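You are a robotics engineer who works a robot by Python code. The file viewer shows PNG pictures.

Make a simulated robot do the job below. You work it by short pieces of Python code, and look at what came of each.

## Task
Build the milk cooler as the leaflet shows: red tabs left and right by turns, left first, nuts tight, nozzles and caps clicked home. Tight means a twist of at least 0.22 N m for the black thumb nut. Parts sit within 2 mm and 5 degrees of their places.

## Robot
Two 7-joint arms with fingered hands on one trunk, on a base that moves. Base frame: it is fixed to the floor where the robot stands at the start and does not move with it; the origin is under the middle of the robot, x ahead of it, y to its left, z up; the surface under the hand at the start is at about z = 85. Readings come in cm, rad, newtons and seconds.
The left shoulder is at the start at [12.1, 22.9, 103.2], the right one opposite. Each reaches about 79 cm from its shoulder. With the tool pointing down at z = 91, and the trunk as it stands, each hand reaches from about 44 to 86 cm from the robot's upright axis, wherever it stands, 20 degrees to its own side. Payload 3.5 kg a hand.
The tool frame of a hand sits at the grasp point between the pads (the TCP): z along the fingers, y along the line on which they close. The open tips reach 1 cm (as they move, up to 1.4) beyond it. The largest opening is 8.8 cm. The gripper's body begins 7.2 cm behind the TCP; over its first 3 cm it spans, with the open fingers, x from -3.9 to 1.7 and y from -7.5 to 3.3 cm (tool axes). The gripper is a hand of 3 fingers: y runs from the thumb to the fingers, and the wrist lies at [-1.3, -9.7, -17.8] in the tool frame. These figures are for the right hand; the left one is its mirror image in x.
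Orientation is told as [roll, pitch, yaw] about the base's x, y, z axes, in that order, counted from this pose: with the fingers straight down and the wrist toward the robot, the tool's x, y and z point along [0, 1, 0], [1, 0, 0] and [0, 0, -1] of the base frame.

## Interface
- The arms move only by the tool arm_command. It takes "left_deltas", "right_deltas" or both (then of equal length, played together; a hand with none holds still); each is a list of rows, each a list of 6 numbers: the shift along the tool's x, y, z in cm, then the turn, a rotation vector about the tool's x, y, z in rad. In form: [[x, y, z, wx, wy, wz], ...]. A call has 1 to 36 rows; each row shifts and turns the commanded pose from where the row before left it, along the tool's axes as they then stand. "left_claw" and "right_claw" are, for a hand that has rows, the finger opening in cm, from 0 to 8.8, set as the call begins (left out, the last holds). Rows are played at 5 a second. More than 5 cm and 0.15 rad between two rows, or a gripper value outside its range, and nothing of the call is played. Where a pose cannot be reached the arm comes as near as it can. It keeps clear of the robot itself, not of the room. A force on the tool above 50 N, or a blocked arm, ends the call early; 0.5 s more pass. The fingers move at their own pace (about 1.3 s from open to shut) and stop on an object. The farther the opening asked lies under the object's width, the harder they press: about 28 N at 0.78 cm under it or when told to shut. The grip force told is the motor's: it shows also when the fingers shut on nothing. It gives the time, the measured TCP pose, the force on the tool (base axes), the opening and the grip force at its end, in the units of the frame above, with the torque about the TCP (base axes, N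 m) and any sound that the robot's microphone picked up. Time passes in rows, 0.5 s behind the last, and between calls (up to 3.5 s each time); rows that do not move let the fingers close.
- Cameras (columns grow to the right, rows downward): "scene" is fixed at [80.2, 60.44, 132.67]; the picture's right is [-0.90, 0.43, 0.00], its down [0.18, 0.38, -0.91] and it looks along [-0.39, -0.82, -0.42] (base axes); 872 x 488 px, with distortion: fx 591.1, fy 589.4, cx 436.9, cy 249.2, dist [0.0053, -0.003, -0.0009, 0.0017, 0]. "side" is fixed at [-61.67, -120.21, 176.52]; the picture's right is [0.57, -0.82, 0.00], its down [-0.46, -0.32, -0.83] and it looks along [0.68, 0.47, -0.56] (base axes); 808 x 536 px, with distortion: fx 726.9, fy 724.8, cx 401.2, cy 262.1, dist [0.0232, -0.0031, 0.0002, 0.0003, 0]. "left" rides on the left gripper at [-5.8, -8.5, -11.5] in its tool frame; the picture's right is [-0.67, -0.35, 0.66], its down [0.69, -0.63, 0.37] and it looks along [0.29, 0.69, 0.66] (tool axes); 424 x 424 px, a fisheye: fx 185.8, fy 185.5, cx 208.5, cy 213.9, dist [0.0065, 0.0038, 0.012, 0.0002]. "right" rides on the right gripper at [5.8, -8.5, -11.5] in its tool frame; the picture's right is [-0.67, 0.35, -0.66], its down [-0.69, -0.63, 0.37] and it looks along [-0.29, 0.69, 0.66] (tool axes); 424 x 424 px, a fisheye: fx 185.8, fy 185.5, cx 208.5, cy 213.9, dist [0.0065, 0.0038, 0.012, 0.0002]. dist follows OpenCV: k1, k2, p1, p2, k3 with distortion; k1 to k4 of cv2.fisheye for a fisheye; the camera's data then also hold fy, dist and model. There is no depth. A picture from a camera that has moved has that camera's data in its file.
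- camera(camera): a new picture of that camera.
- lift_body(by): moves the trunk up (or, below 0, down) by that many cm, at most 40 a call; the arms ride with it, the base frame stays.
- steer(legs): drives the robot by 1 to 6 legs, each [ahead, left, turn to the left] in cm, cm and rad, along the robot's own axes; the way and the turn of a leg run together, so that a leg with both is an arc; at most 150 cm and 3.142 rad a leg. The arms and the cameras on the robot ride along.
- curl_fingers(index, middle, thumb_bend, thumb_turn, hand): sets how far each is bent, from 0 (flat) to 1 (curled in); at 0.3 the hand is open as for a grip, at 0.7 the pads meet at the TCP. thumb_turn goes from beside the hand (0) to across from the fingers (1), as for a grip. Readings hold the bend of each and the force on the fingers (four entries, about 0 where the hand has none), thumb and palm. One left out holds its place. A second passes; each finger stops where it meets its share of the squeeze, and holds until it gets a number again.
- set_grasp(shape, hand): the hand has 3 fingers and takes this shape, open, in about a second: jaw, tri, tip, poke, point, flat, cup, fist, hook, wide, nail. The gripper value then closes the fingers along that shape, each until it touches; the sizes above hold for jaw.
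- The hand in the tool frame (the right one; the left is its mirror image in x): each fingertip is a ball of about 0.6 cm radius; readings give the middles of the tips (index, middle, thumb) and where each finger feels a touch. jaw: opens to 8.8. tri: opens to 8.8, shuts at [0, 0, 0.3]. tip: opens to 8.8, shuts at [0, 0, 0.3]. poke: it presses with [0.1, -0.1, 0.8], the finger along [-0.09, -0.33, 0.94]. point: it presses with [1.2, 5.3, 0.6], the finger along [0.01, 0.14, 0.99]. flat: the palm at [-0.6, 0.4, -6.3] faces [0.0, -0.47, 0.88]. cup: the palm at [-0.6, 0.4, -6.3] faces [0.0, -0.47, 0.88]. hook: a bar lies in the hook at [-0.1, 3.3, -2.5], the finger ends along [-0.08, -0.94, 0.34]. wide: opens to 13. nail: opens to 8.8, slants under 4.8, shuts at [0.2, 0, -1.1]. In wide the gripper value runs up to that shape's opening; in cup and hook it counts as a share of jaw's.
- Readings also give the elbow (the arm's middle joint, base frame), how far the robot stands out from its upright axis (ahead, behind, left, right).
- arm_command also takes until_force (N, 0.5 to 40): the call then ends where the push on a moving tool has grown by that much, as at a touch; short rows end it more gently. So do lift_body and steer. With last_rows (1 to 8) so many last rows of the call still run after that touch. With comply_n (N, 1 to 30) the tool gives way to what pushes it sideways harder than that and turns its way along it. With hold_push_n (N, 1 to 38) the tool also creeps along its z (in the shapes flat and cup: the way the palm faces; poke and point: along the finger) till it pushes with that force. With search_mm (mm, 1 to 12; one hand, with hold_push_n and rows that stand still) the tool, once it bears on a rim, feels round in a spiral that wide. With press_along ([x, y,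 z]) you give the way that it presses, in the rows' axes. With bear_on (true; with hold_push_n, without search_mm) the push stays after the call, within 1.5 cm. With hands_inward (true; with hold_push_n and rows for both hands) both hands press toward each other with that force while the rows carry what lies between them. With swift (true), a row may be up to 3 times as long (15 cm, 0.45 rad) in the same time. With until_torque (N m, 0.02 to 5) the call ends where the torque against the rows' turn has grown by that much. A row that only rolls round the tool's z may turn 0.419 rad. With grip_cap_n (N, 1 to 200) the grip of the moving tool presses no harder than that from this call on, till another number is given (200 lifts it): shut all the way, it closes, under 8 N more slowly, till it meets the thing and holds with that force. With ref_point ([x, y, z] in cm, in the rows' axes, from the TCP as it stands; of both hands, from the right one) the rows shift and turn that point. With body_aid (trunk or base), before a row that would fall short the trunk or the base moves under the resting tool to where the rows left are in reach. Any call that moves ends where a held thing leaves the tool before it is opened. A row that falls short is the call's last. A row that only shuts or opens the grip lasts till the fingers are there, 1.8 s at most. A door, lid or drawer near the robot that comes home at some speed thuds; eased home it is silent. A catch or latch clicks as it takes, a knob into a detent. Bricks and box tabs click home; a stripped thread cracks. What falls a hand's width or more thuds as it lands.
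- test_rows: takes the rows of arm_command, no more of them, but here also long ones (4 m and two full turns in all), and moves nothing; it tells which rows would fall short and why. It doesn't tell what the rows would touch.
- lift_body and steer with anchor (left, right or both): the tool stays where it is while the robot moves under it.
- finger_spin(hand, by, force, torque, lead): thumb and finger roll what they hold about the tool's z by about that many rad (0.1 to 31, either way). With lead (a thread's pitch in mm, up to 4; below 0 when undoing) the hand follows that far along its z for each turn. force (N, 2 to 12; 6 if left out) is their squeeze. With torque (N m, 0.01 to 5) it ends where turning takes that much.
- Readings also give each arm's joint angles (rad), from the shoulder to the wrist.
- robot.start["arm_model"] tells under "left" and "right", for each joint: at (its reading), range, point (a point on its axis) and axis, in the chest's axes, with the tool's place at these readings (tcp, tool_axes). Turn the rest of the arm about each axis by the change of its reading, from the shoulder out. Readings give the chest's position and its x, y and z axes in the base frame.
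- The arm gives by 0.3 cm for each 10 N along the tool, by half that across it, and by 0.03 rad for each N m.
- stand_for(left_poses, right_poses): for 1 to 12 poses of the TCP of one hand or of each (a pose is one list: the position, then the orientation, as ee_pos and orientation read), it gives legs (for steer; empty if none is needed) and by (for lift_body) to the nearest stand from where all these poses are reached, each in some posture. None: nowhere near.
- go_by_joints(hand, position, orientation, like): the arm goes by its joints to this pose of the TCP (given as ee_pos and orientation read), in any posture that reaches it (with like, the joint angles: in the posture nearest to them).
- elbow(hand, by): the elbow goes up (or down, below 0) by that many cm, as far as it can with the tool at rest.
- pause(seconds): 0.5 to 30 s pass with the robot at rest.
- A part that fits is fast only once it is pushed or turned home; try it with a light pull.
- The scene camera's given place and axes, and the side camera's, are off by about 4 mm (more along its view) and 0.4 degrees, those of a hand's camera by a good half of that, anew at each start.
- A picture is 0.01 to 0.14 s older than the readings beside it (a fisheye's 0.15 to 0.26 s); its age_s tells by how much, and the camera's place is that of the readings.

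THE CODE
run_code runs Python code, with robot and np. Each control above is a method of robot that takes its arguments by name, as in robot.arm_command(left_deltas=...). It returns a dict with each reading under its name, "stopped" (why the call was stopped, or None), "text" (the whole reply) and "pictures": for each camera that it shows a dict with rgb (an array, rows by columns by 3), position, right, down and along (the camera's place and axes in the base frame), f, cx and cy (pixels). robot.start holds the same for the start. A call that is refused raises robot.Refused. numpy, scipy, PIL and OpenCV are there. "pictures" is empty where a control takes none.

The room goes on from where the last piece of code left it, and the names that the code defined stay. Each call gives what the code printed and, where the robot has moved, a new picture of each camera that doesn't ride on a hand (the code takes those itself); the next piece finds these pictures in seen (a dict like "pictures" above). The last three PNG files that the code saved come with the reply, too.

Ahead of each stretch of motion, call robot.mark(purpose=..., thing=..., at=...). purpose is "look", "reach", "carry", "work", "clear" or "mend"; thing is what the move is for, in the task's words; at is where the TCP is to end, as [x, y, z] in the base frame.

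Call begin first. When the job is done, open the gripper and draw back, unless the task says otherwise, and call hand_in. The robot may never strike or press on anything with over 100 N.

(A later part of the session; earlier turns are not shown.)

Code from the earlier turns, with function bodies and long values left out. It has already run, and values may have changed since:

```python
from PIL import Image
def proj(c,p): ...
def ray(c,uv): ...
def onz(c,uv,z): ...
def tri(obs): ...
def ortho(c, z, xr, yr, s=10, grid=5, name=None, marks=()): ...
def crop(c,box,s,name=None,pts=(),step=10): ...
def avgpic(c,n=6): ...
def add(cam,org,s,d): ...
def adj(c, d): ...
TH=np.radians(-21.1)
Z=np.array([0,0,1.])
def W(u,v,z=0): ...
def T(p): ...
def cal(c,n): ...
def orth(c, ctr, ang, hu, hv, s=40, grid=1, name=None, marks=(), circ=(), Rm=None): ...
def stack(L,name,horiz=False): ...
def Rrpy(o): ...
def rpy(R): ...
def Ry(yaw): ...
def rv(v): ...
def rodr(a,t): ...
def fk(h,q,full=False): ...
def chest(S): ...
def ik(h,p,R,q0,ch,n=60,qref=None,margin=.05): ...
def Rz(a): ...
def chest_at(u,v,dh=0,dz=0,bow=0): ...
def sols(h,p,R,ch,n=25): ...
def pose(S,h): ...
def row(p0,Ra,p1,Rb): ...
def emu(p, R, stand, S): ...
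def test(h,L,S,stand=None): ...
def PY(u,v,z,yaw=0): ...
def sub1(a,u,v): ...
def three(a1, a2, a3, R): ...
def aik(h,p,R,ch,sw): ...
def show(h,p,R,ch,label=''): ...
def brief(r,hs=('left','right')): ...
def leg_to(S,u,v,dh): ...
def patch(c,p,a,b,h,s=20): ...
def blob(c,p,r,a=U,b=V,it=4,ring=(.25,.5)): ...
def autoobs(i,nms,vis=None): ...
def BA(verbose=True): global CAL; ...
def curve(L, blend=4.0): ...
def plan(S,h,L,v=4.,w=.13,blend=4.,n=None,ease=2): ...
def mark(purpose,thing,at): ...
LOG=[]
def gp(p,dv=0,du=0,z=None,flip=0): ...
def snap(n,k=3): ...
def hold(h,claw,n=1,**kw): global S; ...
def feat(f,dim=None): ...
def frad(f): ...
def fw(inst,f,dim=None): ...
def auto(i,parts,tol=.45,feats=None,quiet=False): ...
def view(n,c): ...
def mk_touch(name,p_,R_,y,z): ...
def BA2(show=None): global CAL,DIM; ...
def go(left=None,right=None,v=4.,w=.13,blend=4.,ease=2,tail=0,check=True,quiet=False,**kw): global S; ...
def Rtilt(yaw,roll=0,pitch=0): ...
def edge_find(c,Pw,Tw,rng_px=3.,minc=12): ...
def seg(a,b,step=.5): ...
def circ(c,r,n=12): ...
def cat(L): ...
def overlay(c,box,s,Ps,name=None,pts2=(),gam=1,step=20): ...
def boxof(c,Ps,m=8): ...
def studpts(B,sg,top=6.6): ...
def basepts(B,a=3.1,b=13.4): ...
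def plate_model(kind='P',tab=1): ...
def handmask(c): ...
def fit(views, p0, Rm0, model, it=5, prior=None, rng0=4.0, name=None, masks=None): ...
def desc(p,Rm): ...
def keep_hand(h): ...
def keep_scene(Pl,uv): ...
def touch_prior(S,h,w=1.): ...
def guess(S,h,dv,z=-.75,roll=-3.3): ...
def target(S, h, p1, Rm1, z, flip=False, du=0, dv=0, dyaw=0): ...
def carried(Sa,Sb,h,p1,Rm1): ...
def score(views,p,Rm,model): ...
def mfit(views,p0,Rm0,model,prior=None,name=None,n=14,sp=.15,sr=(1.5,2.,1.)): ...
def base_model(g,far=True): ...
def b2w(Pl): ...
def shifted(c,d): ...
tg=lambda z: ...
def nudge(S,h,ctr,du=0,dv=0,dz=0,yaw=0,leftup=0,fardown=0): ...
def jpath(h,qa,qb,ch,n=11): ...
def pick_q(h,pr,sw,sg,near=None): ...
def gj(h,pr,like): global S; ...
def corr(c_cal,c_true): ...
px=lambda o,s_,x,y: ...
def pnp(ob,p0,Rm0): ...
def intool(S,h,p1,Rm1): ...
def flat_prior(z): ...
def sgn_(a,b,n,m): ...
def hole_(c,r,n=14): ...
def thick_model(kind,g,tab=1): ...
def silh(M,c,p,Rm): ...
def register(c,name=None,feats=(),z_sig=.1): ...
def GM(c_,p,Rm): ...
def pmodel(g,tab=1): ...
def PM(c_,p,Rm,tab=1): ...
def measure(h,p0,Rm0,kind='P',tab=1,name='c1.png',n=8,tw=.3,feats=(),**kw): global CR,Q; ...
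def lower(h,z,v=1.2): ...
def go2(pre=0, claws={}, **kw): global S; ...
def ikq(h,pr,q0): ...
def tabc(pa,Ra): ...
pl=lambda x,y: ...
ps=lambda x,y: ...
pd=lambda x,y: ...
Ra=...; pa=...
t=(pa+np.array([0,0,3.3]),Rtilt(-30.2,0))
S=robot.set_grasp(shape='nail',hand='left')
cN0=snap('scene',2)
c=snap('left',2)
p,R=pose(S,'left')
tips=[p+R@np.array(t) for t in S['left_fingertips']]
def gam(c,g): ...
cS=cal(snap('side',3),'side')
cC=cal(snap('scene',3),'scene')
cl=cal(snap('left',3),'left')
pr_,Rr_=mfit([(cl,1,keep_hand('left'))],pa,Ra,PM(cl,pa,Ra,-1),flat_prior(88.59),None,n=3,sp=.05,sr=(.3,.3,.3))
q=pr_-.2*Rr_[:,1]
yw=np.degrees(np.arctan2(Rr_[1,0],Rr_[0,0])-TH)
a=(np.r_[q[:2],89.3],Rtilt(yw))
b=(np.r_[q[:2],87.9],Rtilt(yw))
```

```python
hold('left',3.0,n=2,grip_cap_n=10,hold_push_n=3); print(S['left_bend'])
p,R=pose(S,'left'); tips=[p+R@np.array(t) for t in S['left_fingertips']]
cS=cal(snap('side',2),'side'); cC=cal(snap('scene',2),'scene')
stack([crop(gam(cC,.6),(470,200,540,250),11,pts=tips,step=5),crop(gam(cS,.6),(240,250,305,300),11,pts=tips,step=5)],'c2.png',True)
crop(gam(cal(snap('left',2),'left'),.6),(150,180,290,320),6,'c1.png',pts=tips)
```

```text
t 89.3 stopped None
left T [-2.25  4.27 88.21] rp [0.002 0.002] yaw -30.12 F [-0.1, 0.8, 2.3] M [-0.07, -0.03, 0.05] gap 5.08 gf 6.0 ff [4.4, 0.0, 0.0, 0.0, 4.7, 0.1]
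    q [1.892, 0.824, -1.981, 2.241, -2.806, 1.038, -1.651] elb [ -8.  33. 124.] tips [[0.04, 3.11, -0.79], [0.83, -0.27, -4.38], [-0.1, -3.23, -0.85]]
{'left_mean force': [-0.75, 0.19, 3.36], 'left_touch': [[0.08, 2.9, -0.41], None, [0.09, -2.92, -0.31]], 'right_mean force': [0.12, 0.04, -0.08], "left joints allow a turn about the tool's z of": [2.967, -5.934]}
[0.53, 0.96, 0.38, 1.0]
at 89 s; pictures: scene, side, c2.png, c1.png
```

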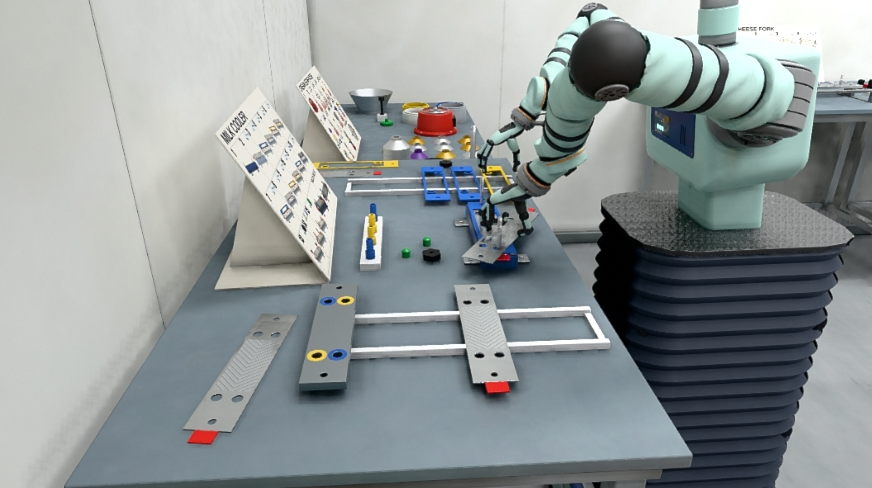

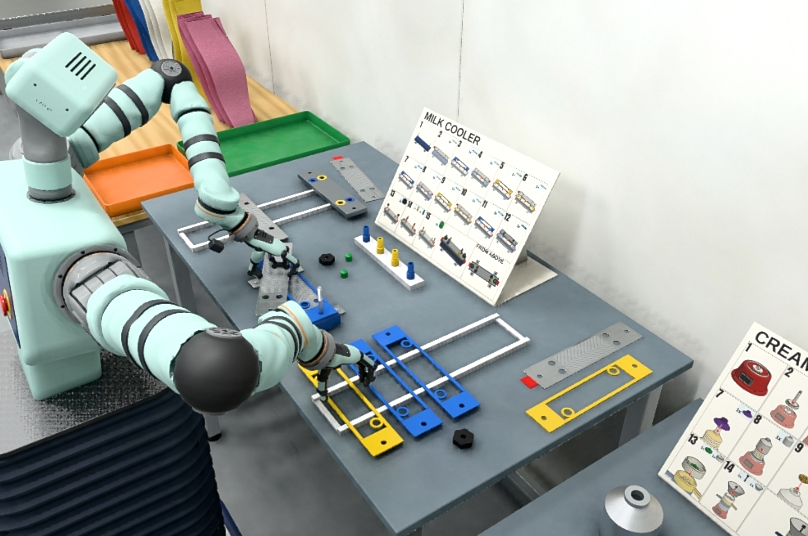

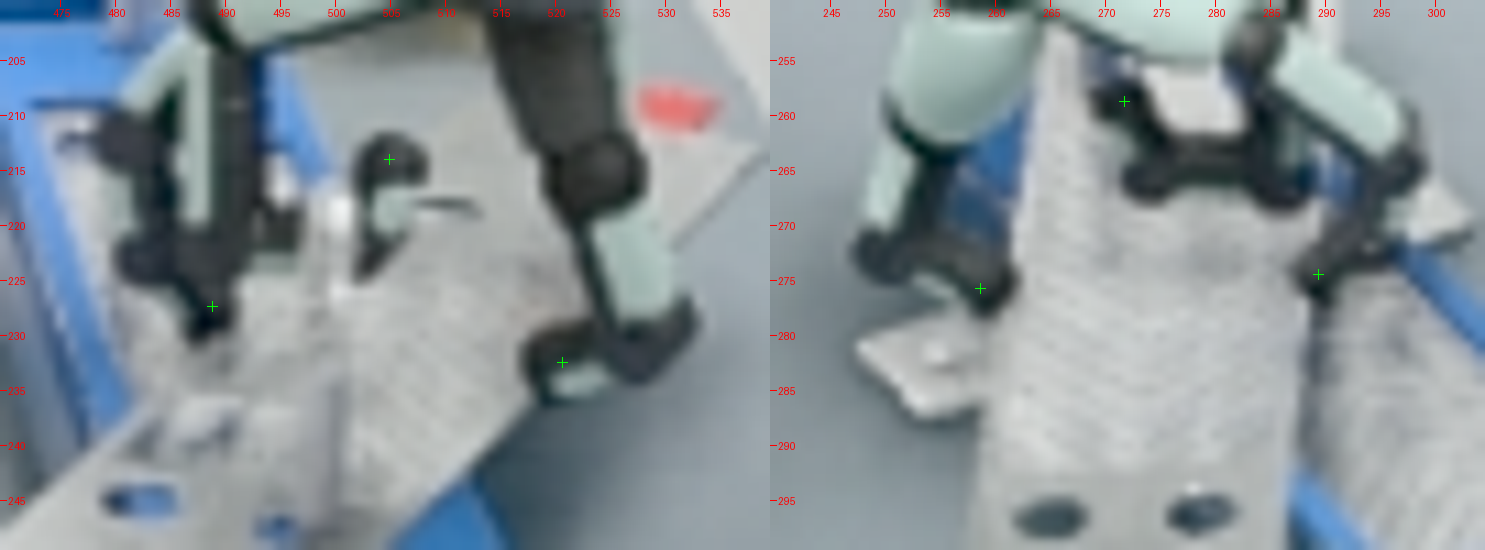

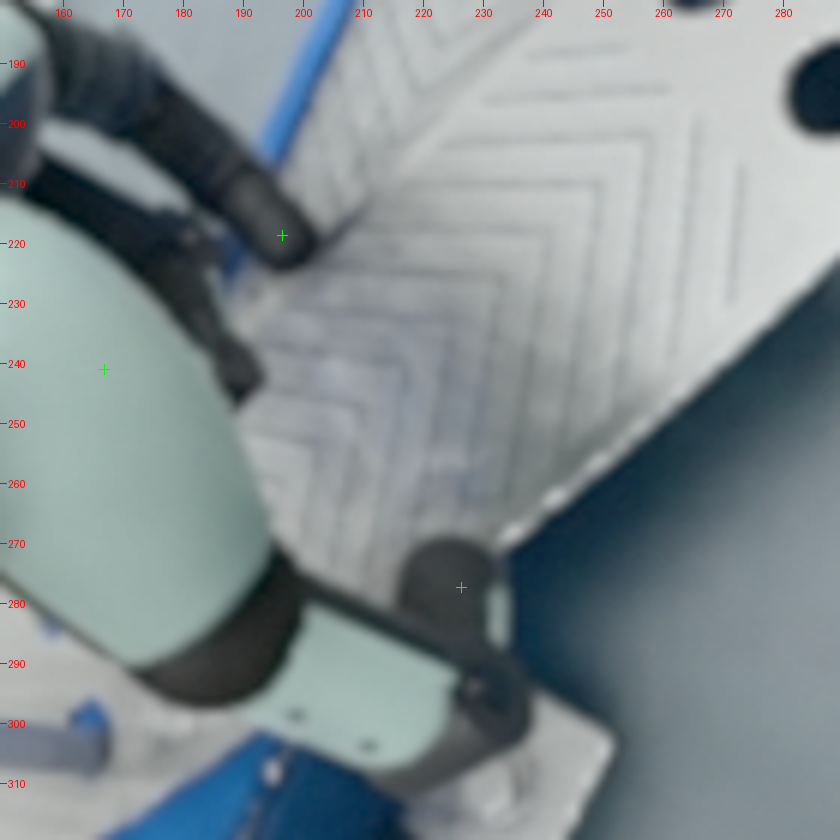

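```python
p,R=pose(S,'left'); mark('mend','second plate',p+1.2*Z)
S=robot.arm_command(left_deltas=[[0,0,-.3,0,0,0]]*4+[[0]*6]*2); brief(S,['left'])
p,R=pose(S,'left'); tips=[p+R@np.array(t) for t in S['left_fingertips']]
cS=cal(snap('side',2),'side'); cC=cal(snap('scene',2),'scene')
stack([crop(gam(cC,.8),(455,190,545,275),8,pts=tips),crop(gam(cS,.8),(240,235,305,320),8,pts=tips)],'c2.png',True)
```

```text
t 90.6 stopped None
left T [-2.16  4.21 89.37] rp [0.002 0.002] yaw -30.24 F [0.0, -0.8, -1.8] M [0.01, -0.02, -0.05] gap 5.13 gf 10.1 ff [7.8, 0.0, 0.0, 0.0, 7.8, 0.0]
    q [1.922, 0.84, -1.974, 2.253, -2.766, 1.03, -1.667] elb [ -9.  33. 124.] tips [[0.04, 3.11, -0.79], [0.67, -0.19, -4.78], [-0.09, -3.05, -0.87]]
{'left_mean force': [-0.29, 0.12, -2.1], 'left_touch': [[0.43, 2.84, -0.19], None, [0.18, -2.88, -0.16]], 'right_mean force': [0.05, 0.13, -0.05], "left joints allow a turn about the tool's z of": [2.967, -5.934]}
at 91 s; pictures: scene, side, c2.png
```

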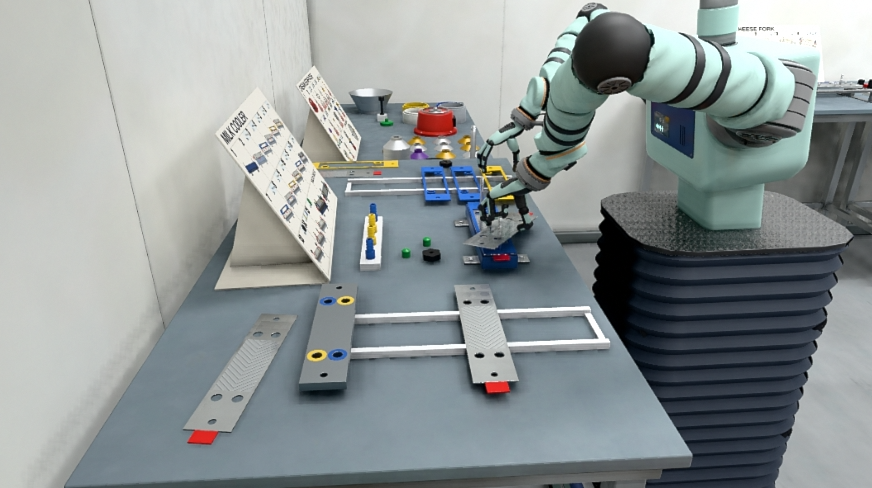

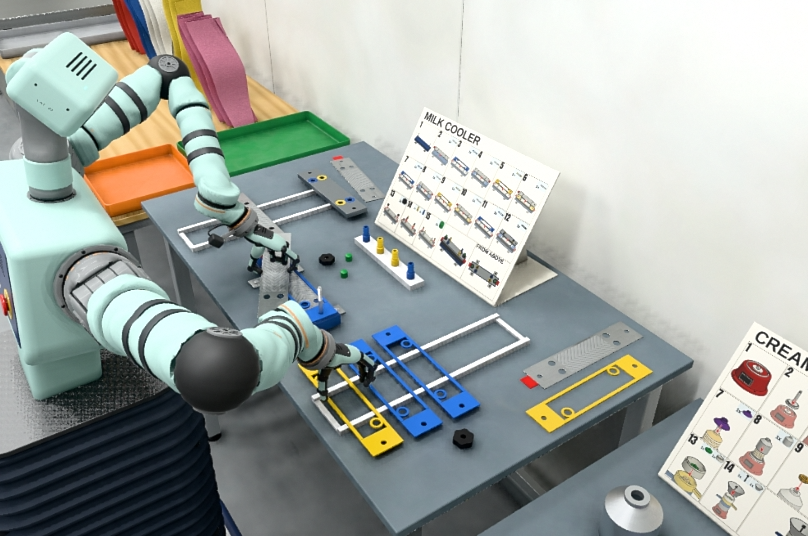

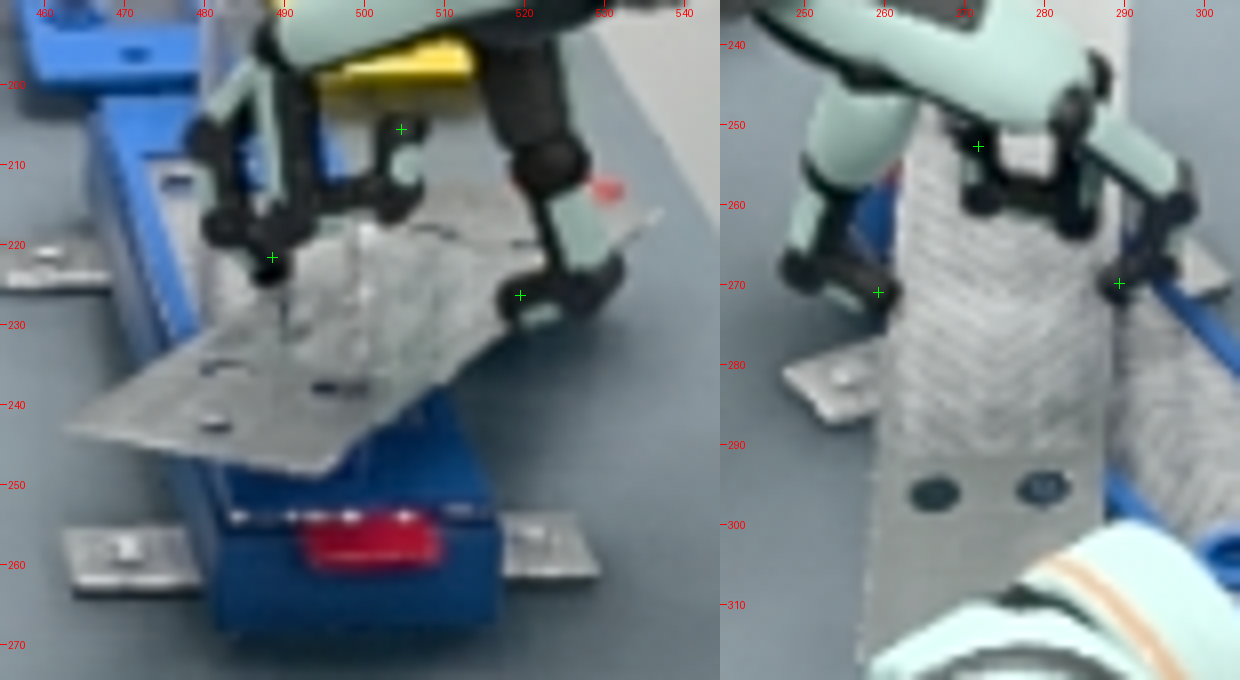

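```python
def inhand(h,p0,Rm0,tab,n=10,**kw):
    c=cal(snap(h,3),h); a,b=mfit([(c,1,keep_hand(h))],p0,Rm0,PM(c,p0,Rm0,tab),None,'c1.png',n=n,**kw); intool(S,h,a,b); return a,b
pn,Rn=inhand('left',pr_+.95*Z,Rr_@rv([.13,0,0]),-1,sp=.1,sr=(2,1,1))
S=robot.pause(seconds=2); brief(S,['left'])
pn,Rn=inhand('left',pn,Rn,-1,sp=.1,sr=(1,1,1))
```

```text
scores [114, 114, 114, 114, 114, 114, 114, 113, 95, 85]
centre [-2.037  4.364 89.406] holes [ 3.532 14.307 90.845] [-7.606 -5.579 87.967] yaw -29.25  left-up 7.19  far-down 0.36
fit 0.18 [141]
in tool: centre [ 0.193  0.033 -0.036] long axis [ 0.992 -0.017 -0.123] across [0.018 1.    0.004]
t 92.6 stopped None
left T [-2.17  4.22 89.35] rp [0.002 0.002] yaw -30.12 F [-0.4, 0.2, -2.6] M [0.02, 0.0, 0.03] gap 5.11 gf 10.3 ff [8.3, 0.0, 0.1, 0.0, 9.0, 0.0]
    q [1.92, 0.84, -1.974, 2.253, -2.766, 1.03, -1.667] elb [ -9.  33. 124.] tips [[0.04, 3.11, -0.79], [0.61, -0.24, -4.92], [-0.09, -3.1, -1.03]]
{'left_mean force': [-0.23, 0.23, -2.22], 'left_touch': [[0.36, 3.08, -0.2], None, [0.24, -2.79, -0.21]], 'right_mean force': [0.04, -0.12, -0.15]}
scores [114, 114, 114, 114, 114, 114, 114, 114, 114, 114]
centre [-1.996  4.366 89.395] holes [ 3.556 14.312 90.875] [-7.549 -5.58  87.915] yaw -29.17  left-up 7.40  far-down 0.63
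fit 0.19 [142]
in tool: centre [ 0.216  0.081 -0.045] long axis [ 0.992 -0.017 -0.127] across [0.018 1.    0.009]
at 93 s; pictures: scene, side, c1.png
```

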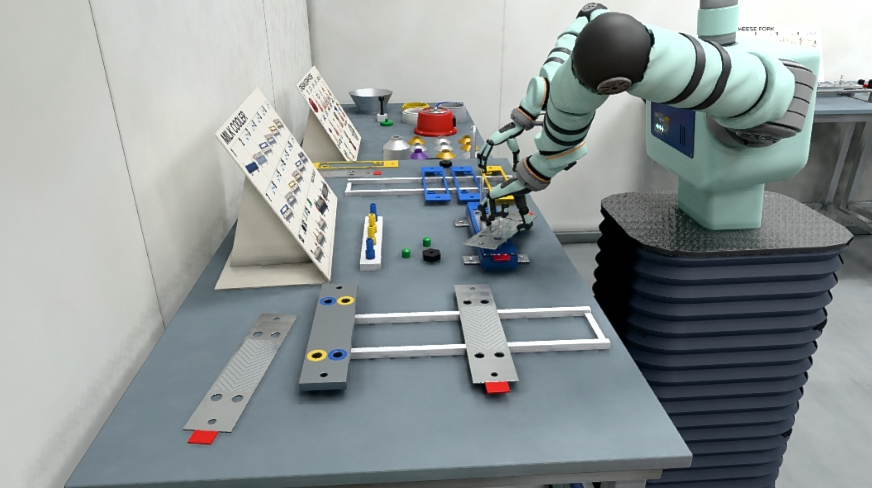

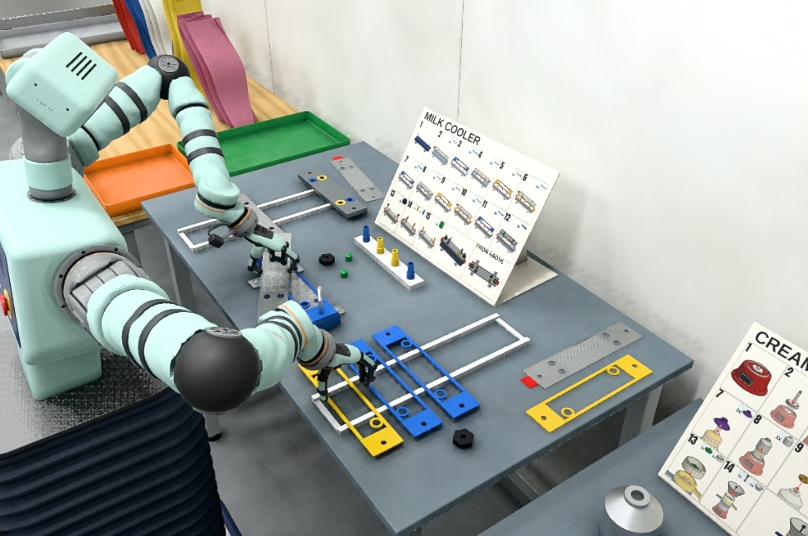

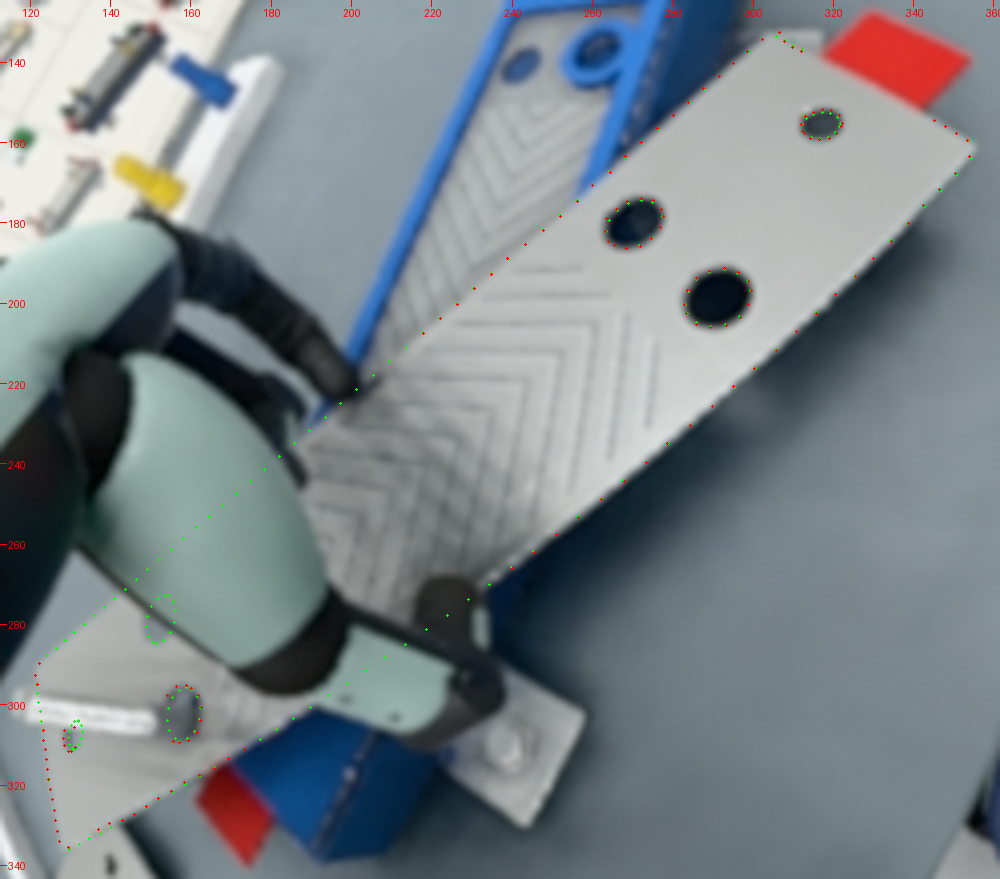

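```python
print(brief(S) if callable(brief) else None)
```

```text
t 92.6 stopped None
left T [-2.17  4.22 89.35] rp [0.002 0.002] yaw -30.12 F [-0.4, 0.2, -2.6] M [0.02, 0.0, 0.03] gap 5.11 gf 10.3 ff [8.3, 0.0, 0.1, 0.0, 9.0, 0.0]
    q [1.92, 0.84, -1.974, 2.253, -2.766, 1.03, -1.667] elb [ -9.  33. 124.] tips [[0.04, 3.11, -0.79], [0.61, -0.24, -4.92], [-0.09, -3.1, -1.03]]
right T [ -7.35 -33.47  89.56] rp [-0.004  0.002] yaw -0.21 F [0.9, 0.1, -0.4] M [-0.01, 0.02, 0.0] gap 6.21 gf 0.1 ff [0.0, 0.0, 0.0, 0.0, 0.0, 0.0]
    q [0.431, 1.883, -0.744, 2.513, 0.874, -0.942, 1.682] elb [-34. -53. 122.] tips [[0.47, 3.75, 0.28], [-0.87, 3.78, 0.31], [-0.02, -3.91, 0.21]]
{'left_mean force': [-0.23, 0.23, -2.22], 'left_touch': [[0.36, 3.08, -0.2], None, [0.24, -2.79, -0.21]], 'right_mean force': [0.04, -0.12, -0.15]}
None
at 93 s; pictures: none, as the robot has not moved
```

```python
Q={n:snap(n,2) for n in ('scene','side','left','right')}
crop(Q['scene'],(330,180,700,440),2.6,'c1.png',step=20)
im=Image.fromarray(Q['left']['rgb']).resize((1000,1000),Image.BICUBIC); im.save('c2.png')
Image.fromarray(Q['side']['rgb']).resize((1212,804),Image.BICUBIC).save('c3.png')
```

```text
at 93 s; pictures: c1.png, c2.png, c3.png
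```

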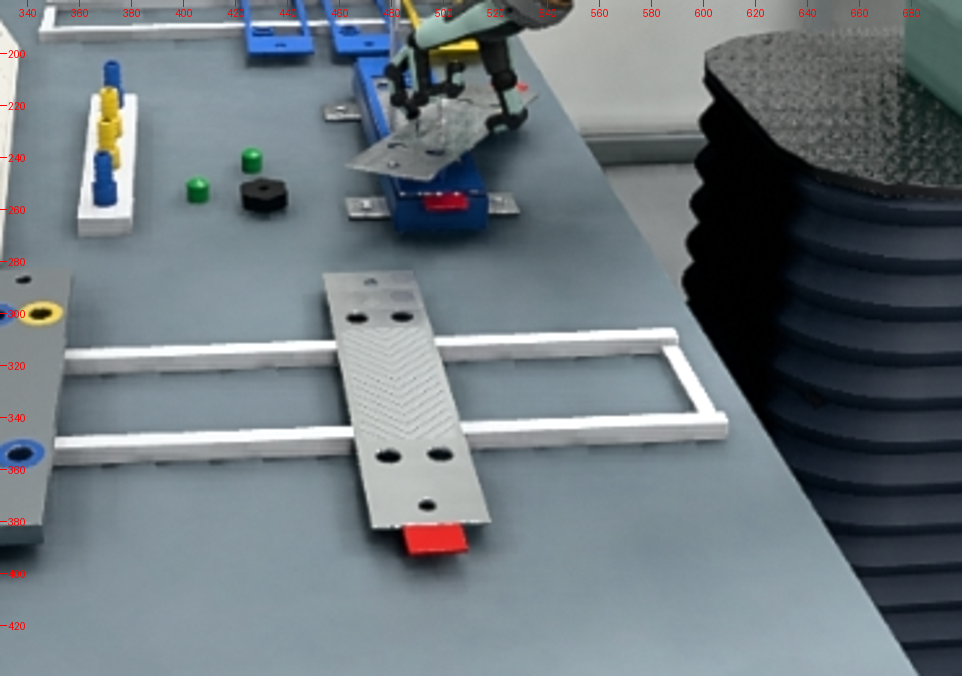

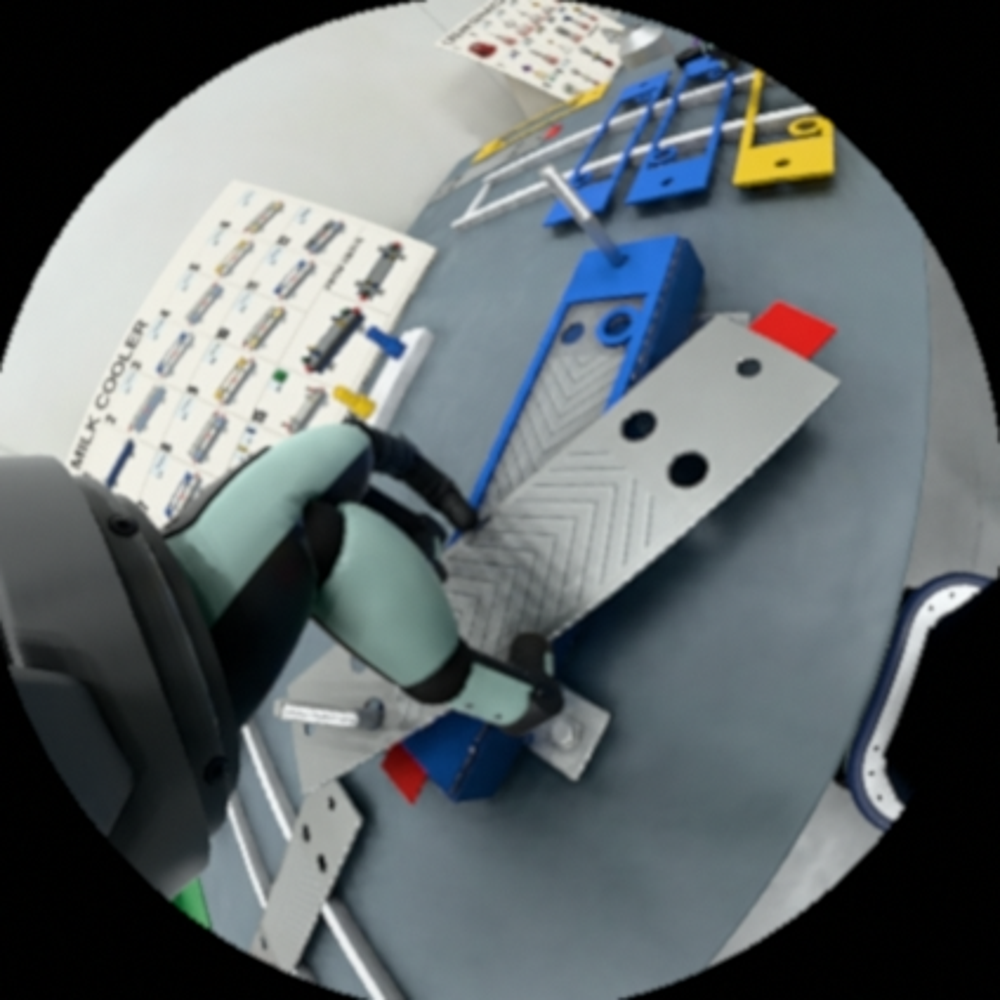

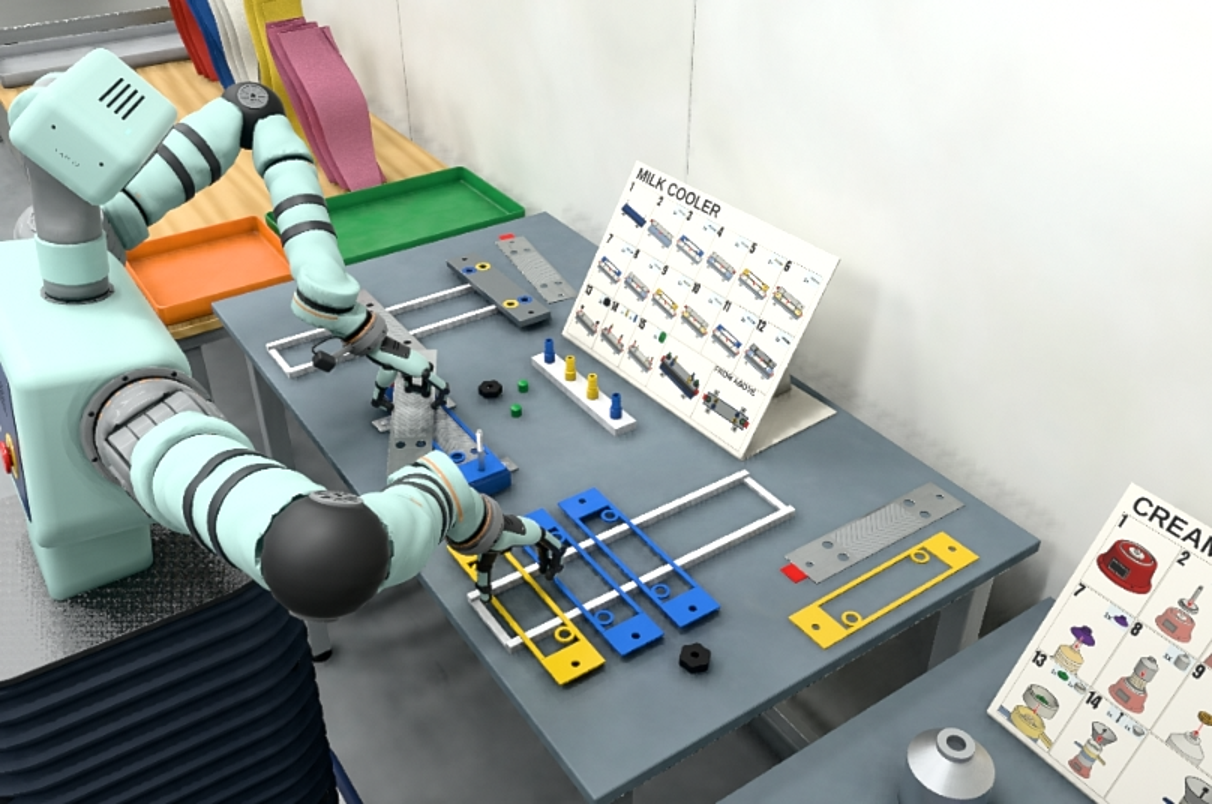

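```python
print(S['left_bend'], S['left_shape'])
mark('mend','second plate (tab right)',S['left_ee_pos'])
S=robot.curl_fingers(middle=0.86,hand='left'); LOG.append(S); brief(S,['left']); print(S['left_bend'], S['left_shape'])
print(S['text'][:600])
Q={n:snap(n,2) for n in ('left',)}
Image.fromarray(Q['left']['rgb']).resize((1000,1000),Image.BICUBIC).save('c2.png')
```

```text
[0.52, 1.0, 0.38, 1.0] nail
t 93.5 stopped None
left T [-2.19  4.25 89.35] rp [0.001 0.002] yaw -29.95 F [0.5, 1.3, -2.1] M [-0.03, -0.03, 0.1] gap 4.74 gf 8.0 ff [7.5, 0.0, 0.1, 0.0, 9.1, 0.1]
    q [1.92, 0.84, -1.974, 2.253, -2.768, 1.033, -1.665] elb [ -9.  33. 124.] tips [[0.04, 3.11, -0.79], [0.7, -0.38, -4.45], [-0.09, -3.1, -1.03]]
{'left_mean force': [-0.27, 0.97, -1.93], 'left_touch': [[0.49, 2.94, -0.18], None, [0.21, -2.77, -0.21]], 'right_mean force': [0.12, 0.2, 0.06]}
[0.52, 0.96, 0.38, 1.0] fingers
time_s: 93.5
left_ee_pos: [25.42, -27.77, 89.35]
left_orientation: [0.001, 0.002, -0.891]
left_force: [0.5, 1.3, -2.1]
left_mean force: [-0.27, 0.97, -1.93]
left_moment: [-0.03, -0.03, 0.1]
left_finger_gap: 4.74
left_gripper_force: 8.0
left_shape: fingers
left_bend: [0.52, 0.96, 0.38, 1.0]
left_finger forces: [7.5, 0.0, 0.1, 0.0, 9.1, 0.1]
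left_fingertips: [[0.04, 3.11, -0.79], [0.7, -0.38, -4.45], [-0.09, -3.1, -1.03]]
left_touch: [[0.49, 2.94, -0.18], -, [0.21, -2.77, -0.21]]
left_joint angles: [1.92, 0.84, -1.974, 2.253, -2.768, 1.033, -1.665]
left_elbow: [29.62, 1.75, 124.28]
right_ee_pos:
at 94 s; pictures: scene, side, c2.png
```

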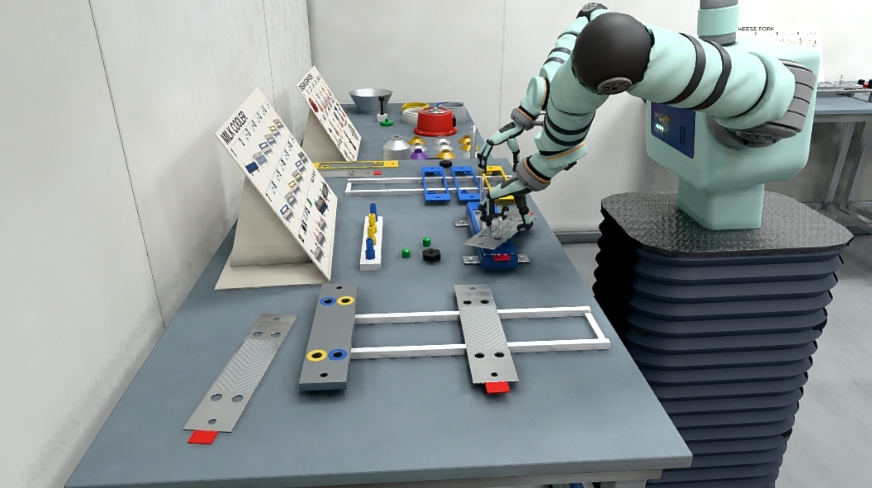

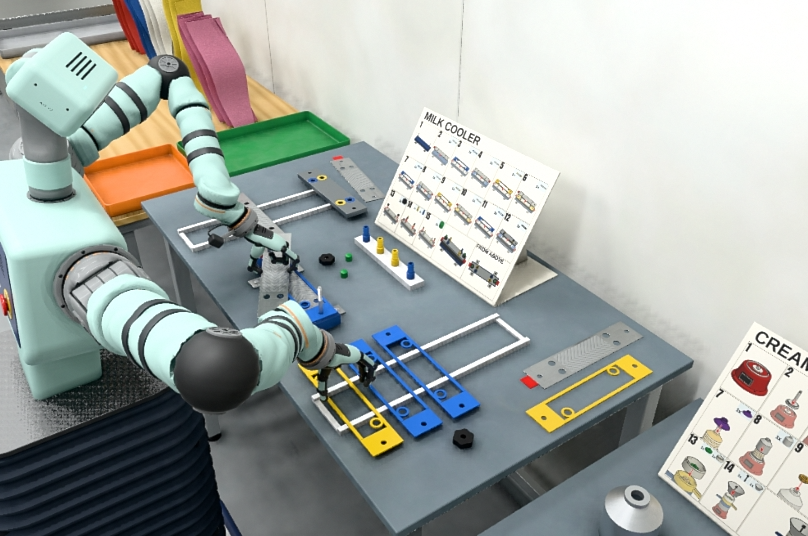

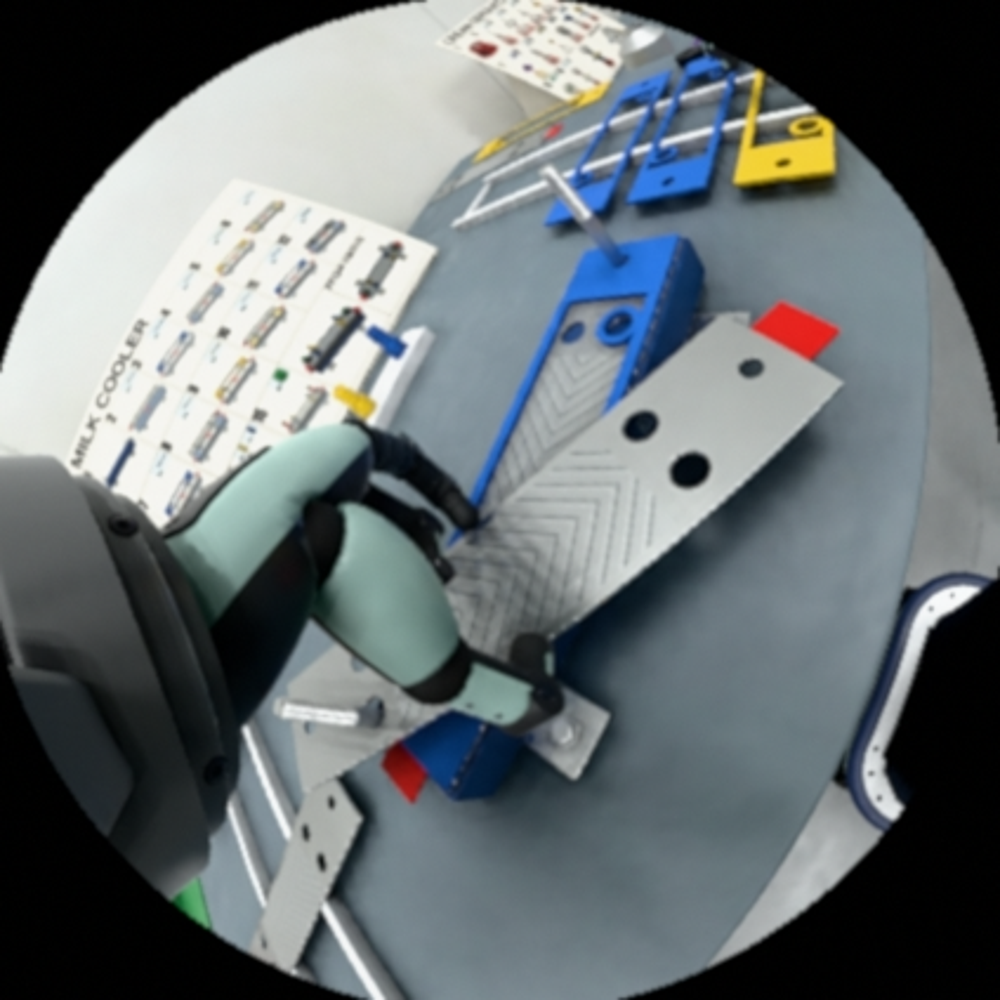

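```python
r=robot.camera(camera='left'); print([k for k in r if k!='pictures']); print(r['text'][:800])
print(S['text'][-900:])
```

```text
['stopped', 'text', 'taken']
taken
 -2.77, -0.21]]
left_joint angles: [1.92, 0.84, -1.974, 2.253, -2.768, 1.033, -1.665]
left_elbow: [29.62, 1.75, 124.28]
right_ee_pos: [7.02, -61.08, 89.57]
right_orientation: [-0.004, 0.002, -0.372]
right_force: [0.4, -0.1, 0.4]
right_mean force: [0.12, 0.2, 0.06]
right_moment: [0.02, 0.0, 0.02]
right_finger_gap: 6.21
right_gripper_force: 0.2
right_shape: jaw
right_bend: [0.41, 0.41, 0.43, 0.99]
right_finger forces: [0.1, 0.0, 0.1, 0.0, 0.0, 0.0]
right_fingertips: [[0.47, 3.75, 0.28], [-0.87, 3.78, 0.31], [-0.02, -3.91, 0.21]]
right_joint angles: [0.431, 1.883, -0.744, 2.513, 0.874, -0.942, 1.682]
right_elbow: [-24.8, -69.57, 122.12]
trunk travel left (down, up): [-22.4, 23.1]
robot x, y, heading: [-14.8, -16.96, -0.371]
stands out: [46.8, 26.4, 40.4, 60.5]
chest position: [-13.43, -17.53, 114.65]
chest axes: [[0.9234, -0.3557, -0.144], [0.3596, 0.9331, 0.0008], [0.134, -0.0525, 0.9896]]
at 94 s; pictures: none, as the robot has not moved
```

```python
S=robot.pause(seconds=0.5); LOG.append(S); brief(S,['left']); print(S['left_bend'], S['left_shape'])
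```

```text
t 94.0 stopped None
left T [-2.19  4.25 89.35] rp [0.001 0.002] yaw -29.95 F [-0.1, 1.6, -1.4] M [-0.05, 0.0, 0.07] gap 4.74 gf 7.8 ff [7.6, 0.0, 0.1, 0.1, 9.1, 0.0]
    q [1.92, 0.84, -1.974, 2.253, -2.768, 1.033, -1.665] elb [ -9.  33. 124.] tips [[0.04, 3.11, -0.79], [0.7, -0.38, -4.45], [-0.09, -3.1, -1.03]]
{'left_mean force': [-0.57, 1.31, -2.27], 'left_touch': [[0.32, 2.96, -0.2], None, [0.11, -2.8, -0.18]], 'right_mean force': [-0.25, 0.2, -0.3]}
[0.52, 0.96, 0.38, 1.0] fingers
at 94 s; pictures: scene, side
```

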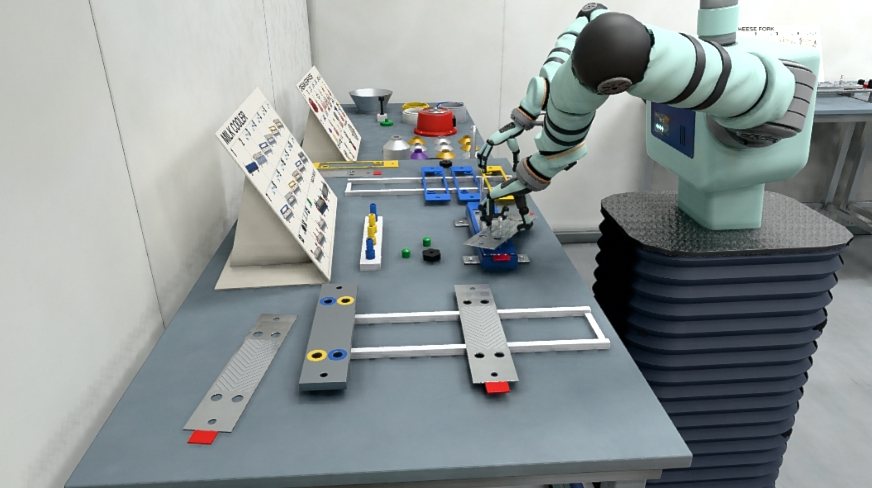

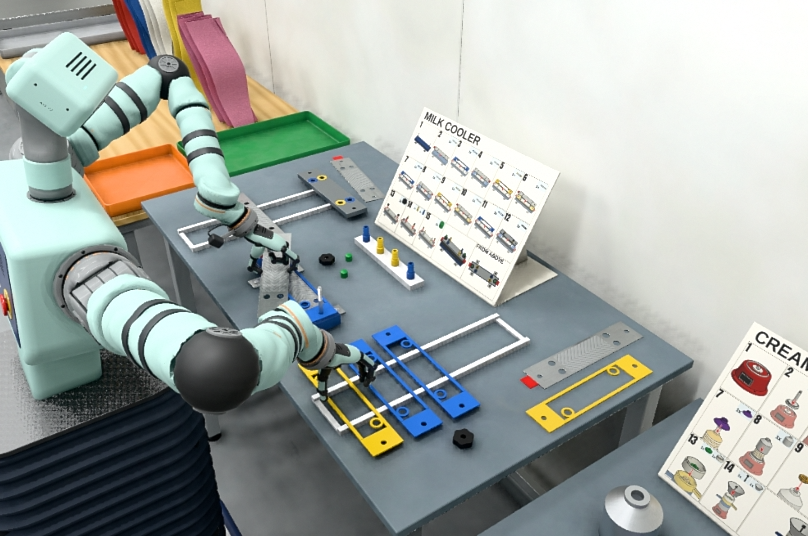

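```python
S=robot.curl_fingers(middle=0.79,hand='left'); LOG.append(S); brief(S,['left']); print(S['left_bend'], S['left_shape'])
```

```text
t 94.9 stopped None
left T [-2.19  4.25 89.35] rp [0.001 0.002] yaw -29.95 F [-0.8, 1.8, -1.5] M [-0.02, -0.02, 0.11] gap 4.74 gf 8.1 ff [7.6, 0.0, 0.0, 0.1, 9.1, 0.0]
    q [1.92, 0.84, -1.974, 2.253, -2.768, 1.033, -1.665] elb [ -9.  33. 124.] tips [[0.04, 3.11, -0.79], [0.67, -0.4, -3.88], [-0.09, -3.1, -1.03]]
{'left_mean force': [-0.84, 1.29, -2.24], 'left_touch': [[0.44, 3.01, -0.26], None, [0.21, -2.7, -0.2]], 'right_mean force': [0.24, -0.17, -0.04]}
[0.52, 0.92, 0.38, 1.0] fingers
at 95 s; pictures: scene, side
```

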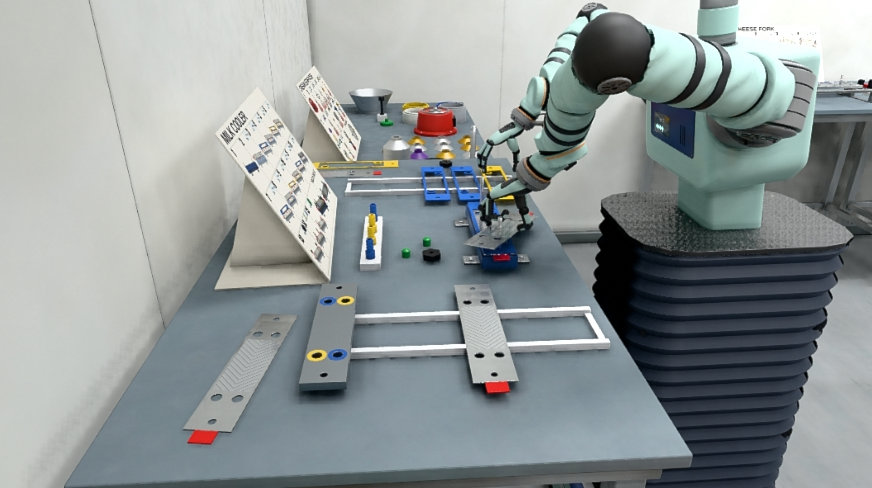

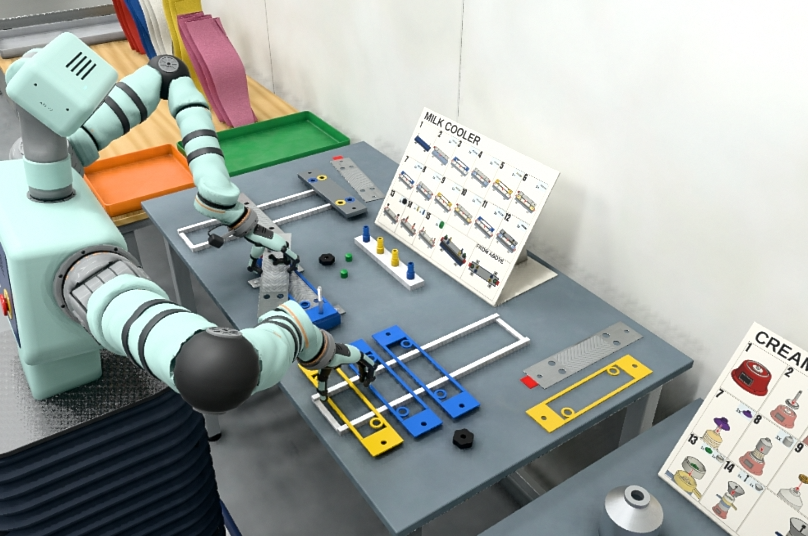

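```python
S=robot.curl_fingers(middle=0.6,hand='left'); LOG.append(S); brief(S,['left']); print(S['left_bend'], S['left_shape'])
```

```text
t 95.9 stopped None
left T [-2.18  4.24 89.35] rp [0.001 0.002] yaw -29.95 F [-1.3, 1.4, -2.2] M [-0.06, -0.02, 0.09] gap 4.74 gf 8.4 ff [7.6, 0.0, 0.1, 0.0, 9.0, 0.1]
    q [1.92, 0.84, -1.974, 2.253, -2.768, 1.033, -1.665] elb [ -9.  33. 124.] tips [[0.04, 3.11, -0.79], [0.8, -0.03, -2.79], [-0.09, -3.1, -1.03]]
{'left_mean force': [-0.7, 0.93, -1.85], 'left_touch': [[0.42, 3.03, -0.2], None, [0.26, -2.83, -0.14]], 'right_mean force': [-0.09, 0.27, -0.03]}
[0.52, 0.85, 0.38, 1.0] fingers
at 96 s; pictures: scene, side
```

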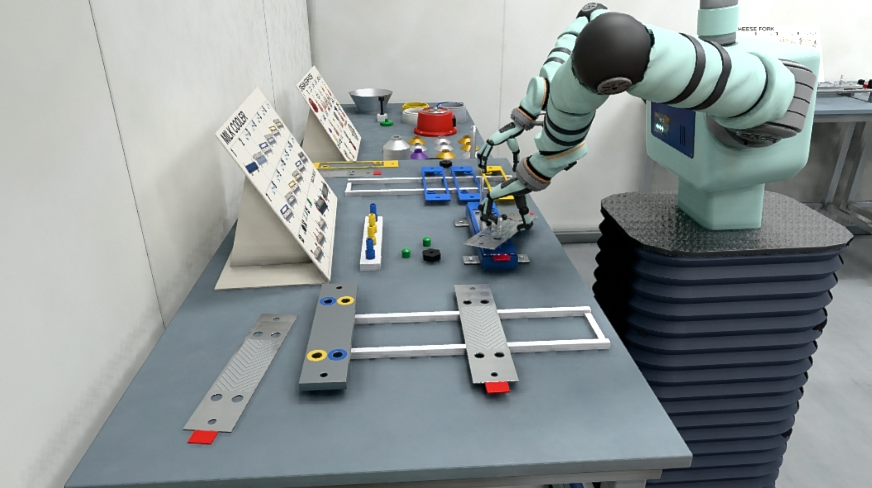

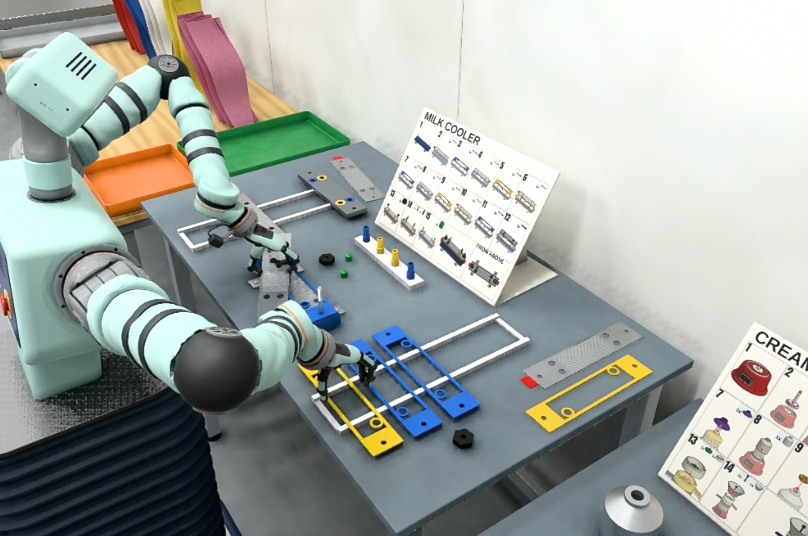

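```python
S=robot.curl_fingers(middle=0.5,hand='left'); LOG.append(S); brief(S,['left']); print(S['left_bend'], S['left_shape'])
Q={n:snap(n,2) for n in ('left',)}
Image.fromarray(Q['left']['rgb']).resize((1000,1000),Image.BICUBIC).save('c2.png')
```

```text
t 97.0 stopped None
left T [-2.18  4.25 89.35] rp [0.001 0.002] yaw -29.84 F [-0.4, 1.6, -2.0] M [-0.03, 0.01, 0.1] gap 4.74 gf 7.8 ff [7.3, 0.0, 0.0, 0.0, 8.9, 0.0]
    q [1.92, 0.84, -1.974, 2.253, -2.768, 1.033, -1.665] elb [ -9.  33. 124.] tips [[-0.11, 3.09, -0.75], [0.88, 0.56, -1.69], [-0.09, -3.1, -1.03]]
{'left_mean force': [-0.59, 1.43, -2.33], 'left_touch': [[0.28, 2.93, -0.2], None, [0.17, -2.8, -0.15]], 'right_mean force': [0.04, -0.14, 0.2]}
[0.52, 0.77, 0.38, 1.0] fingers
at 97 s; pictures: scene, side, c2.png
```

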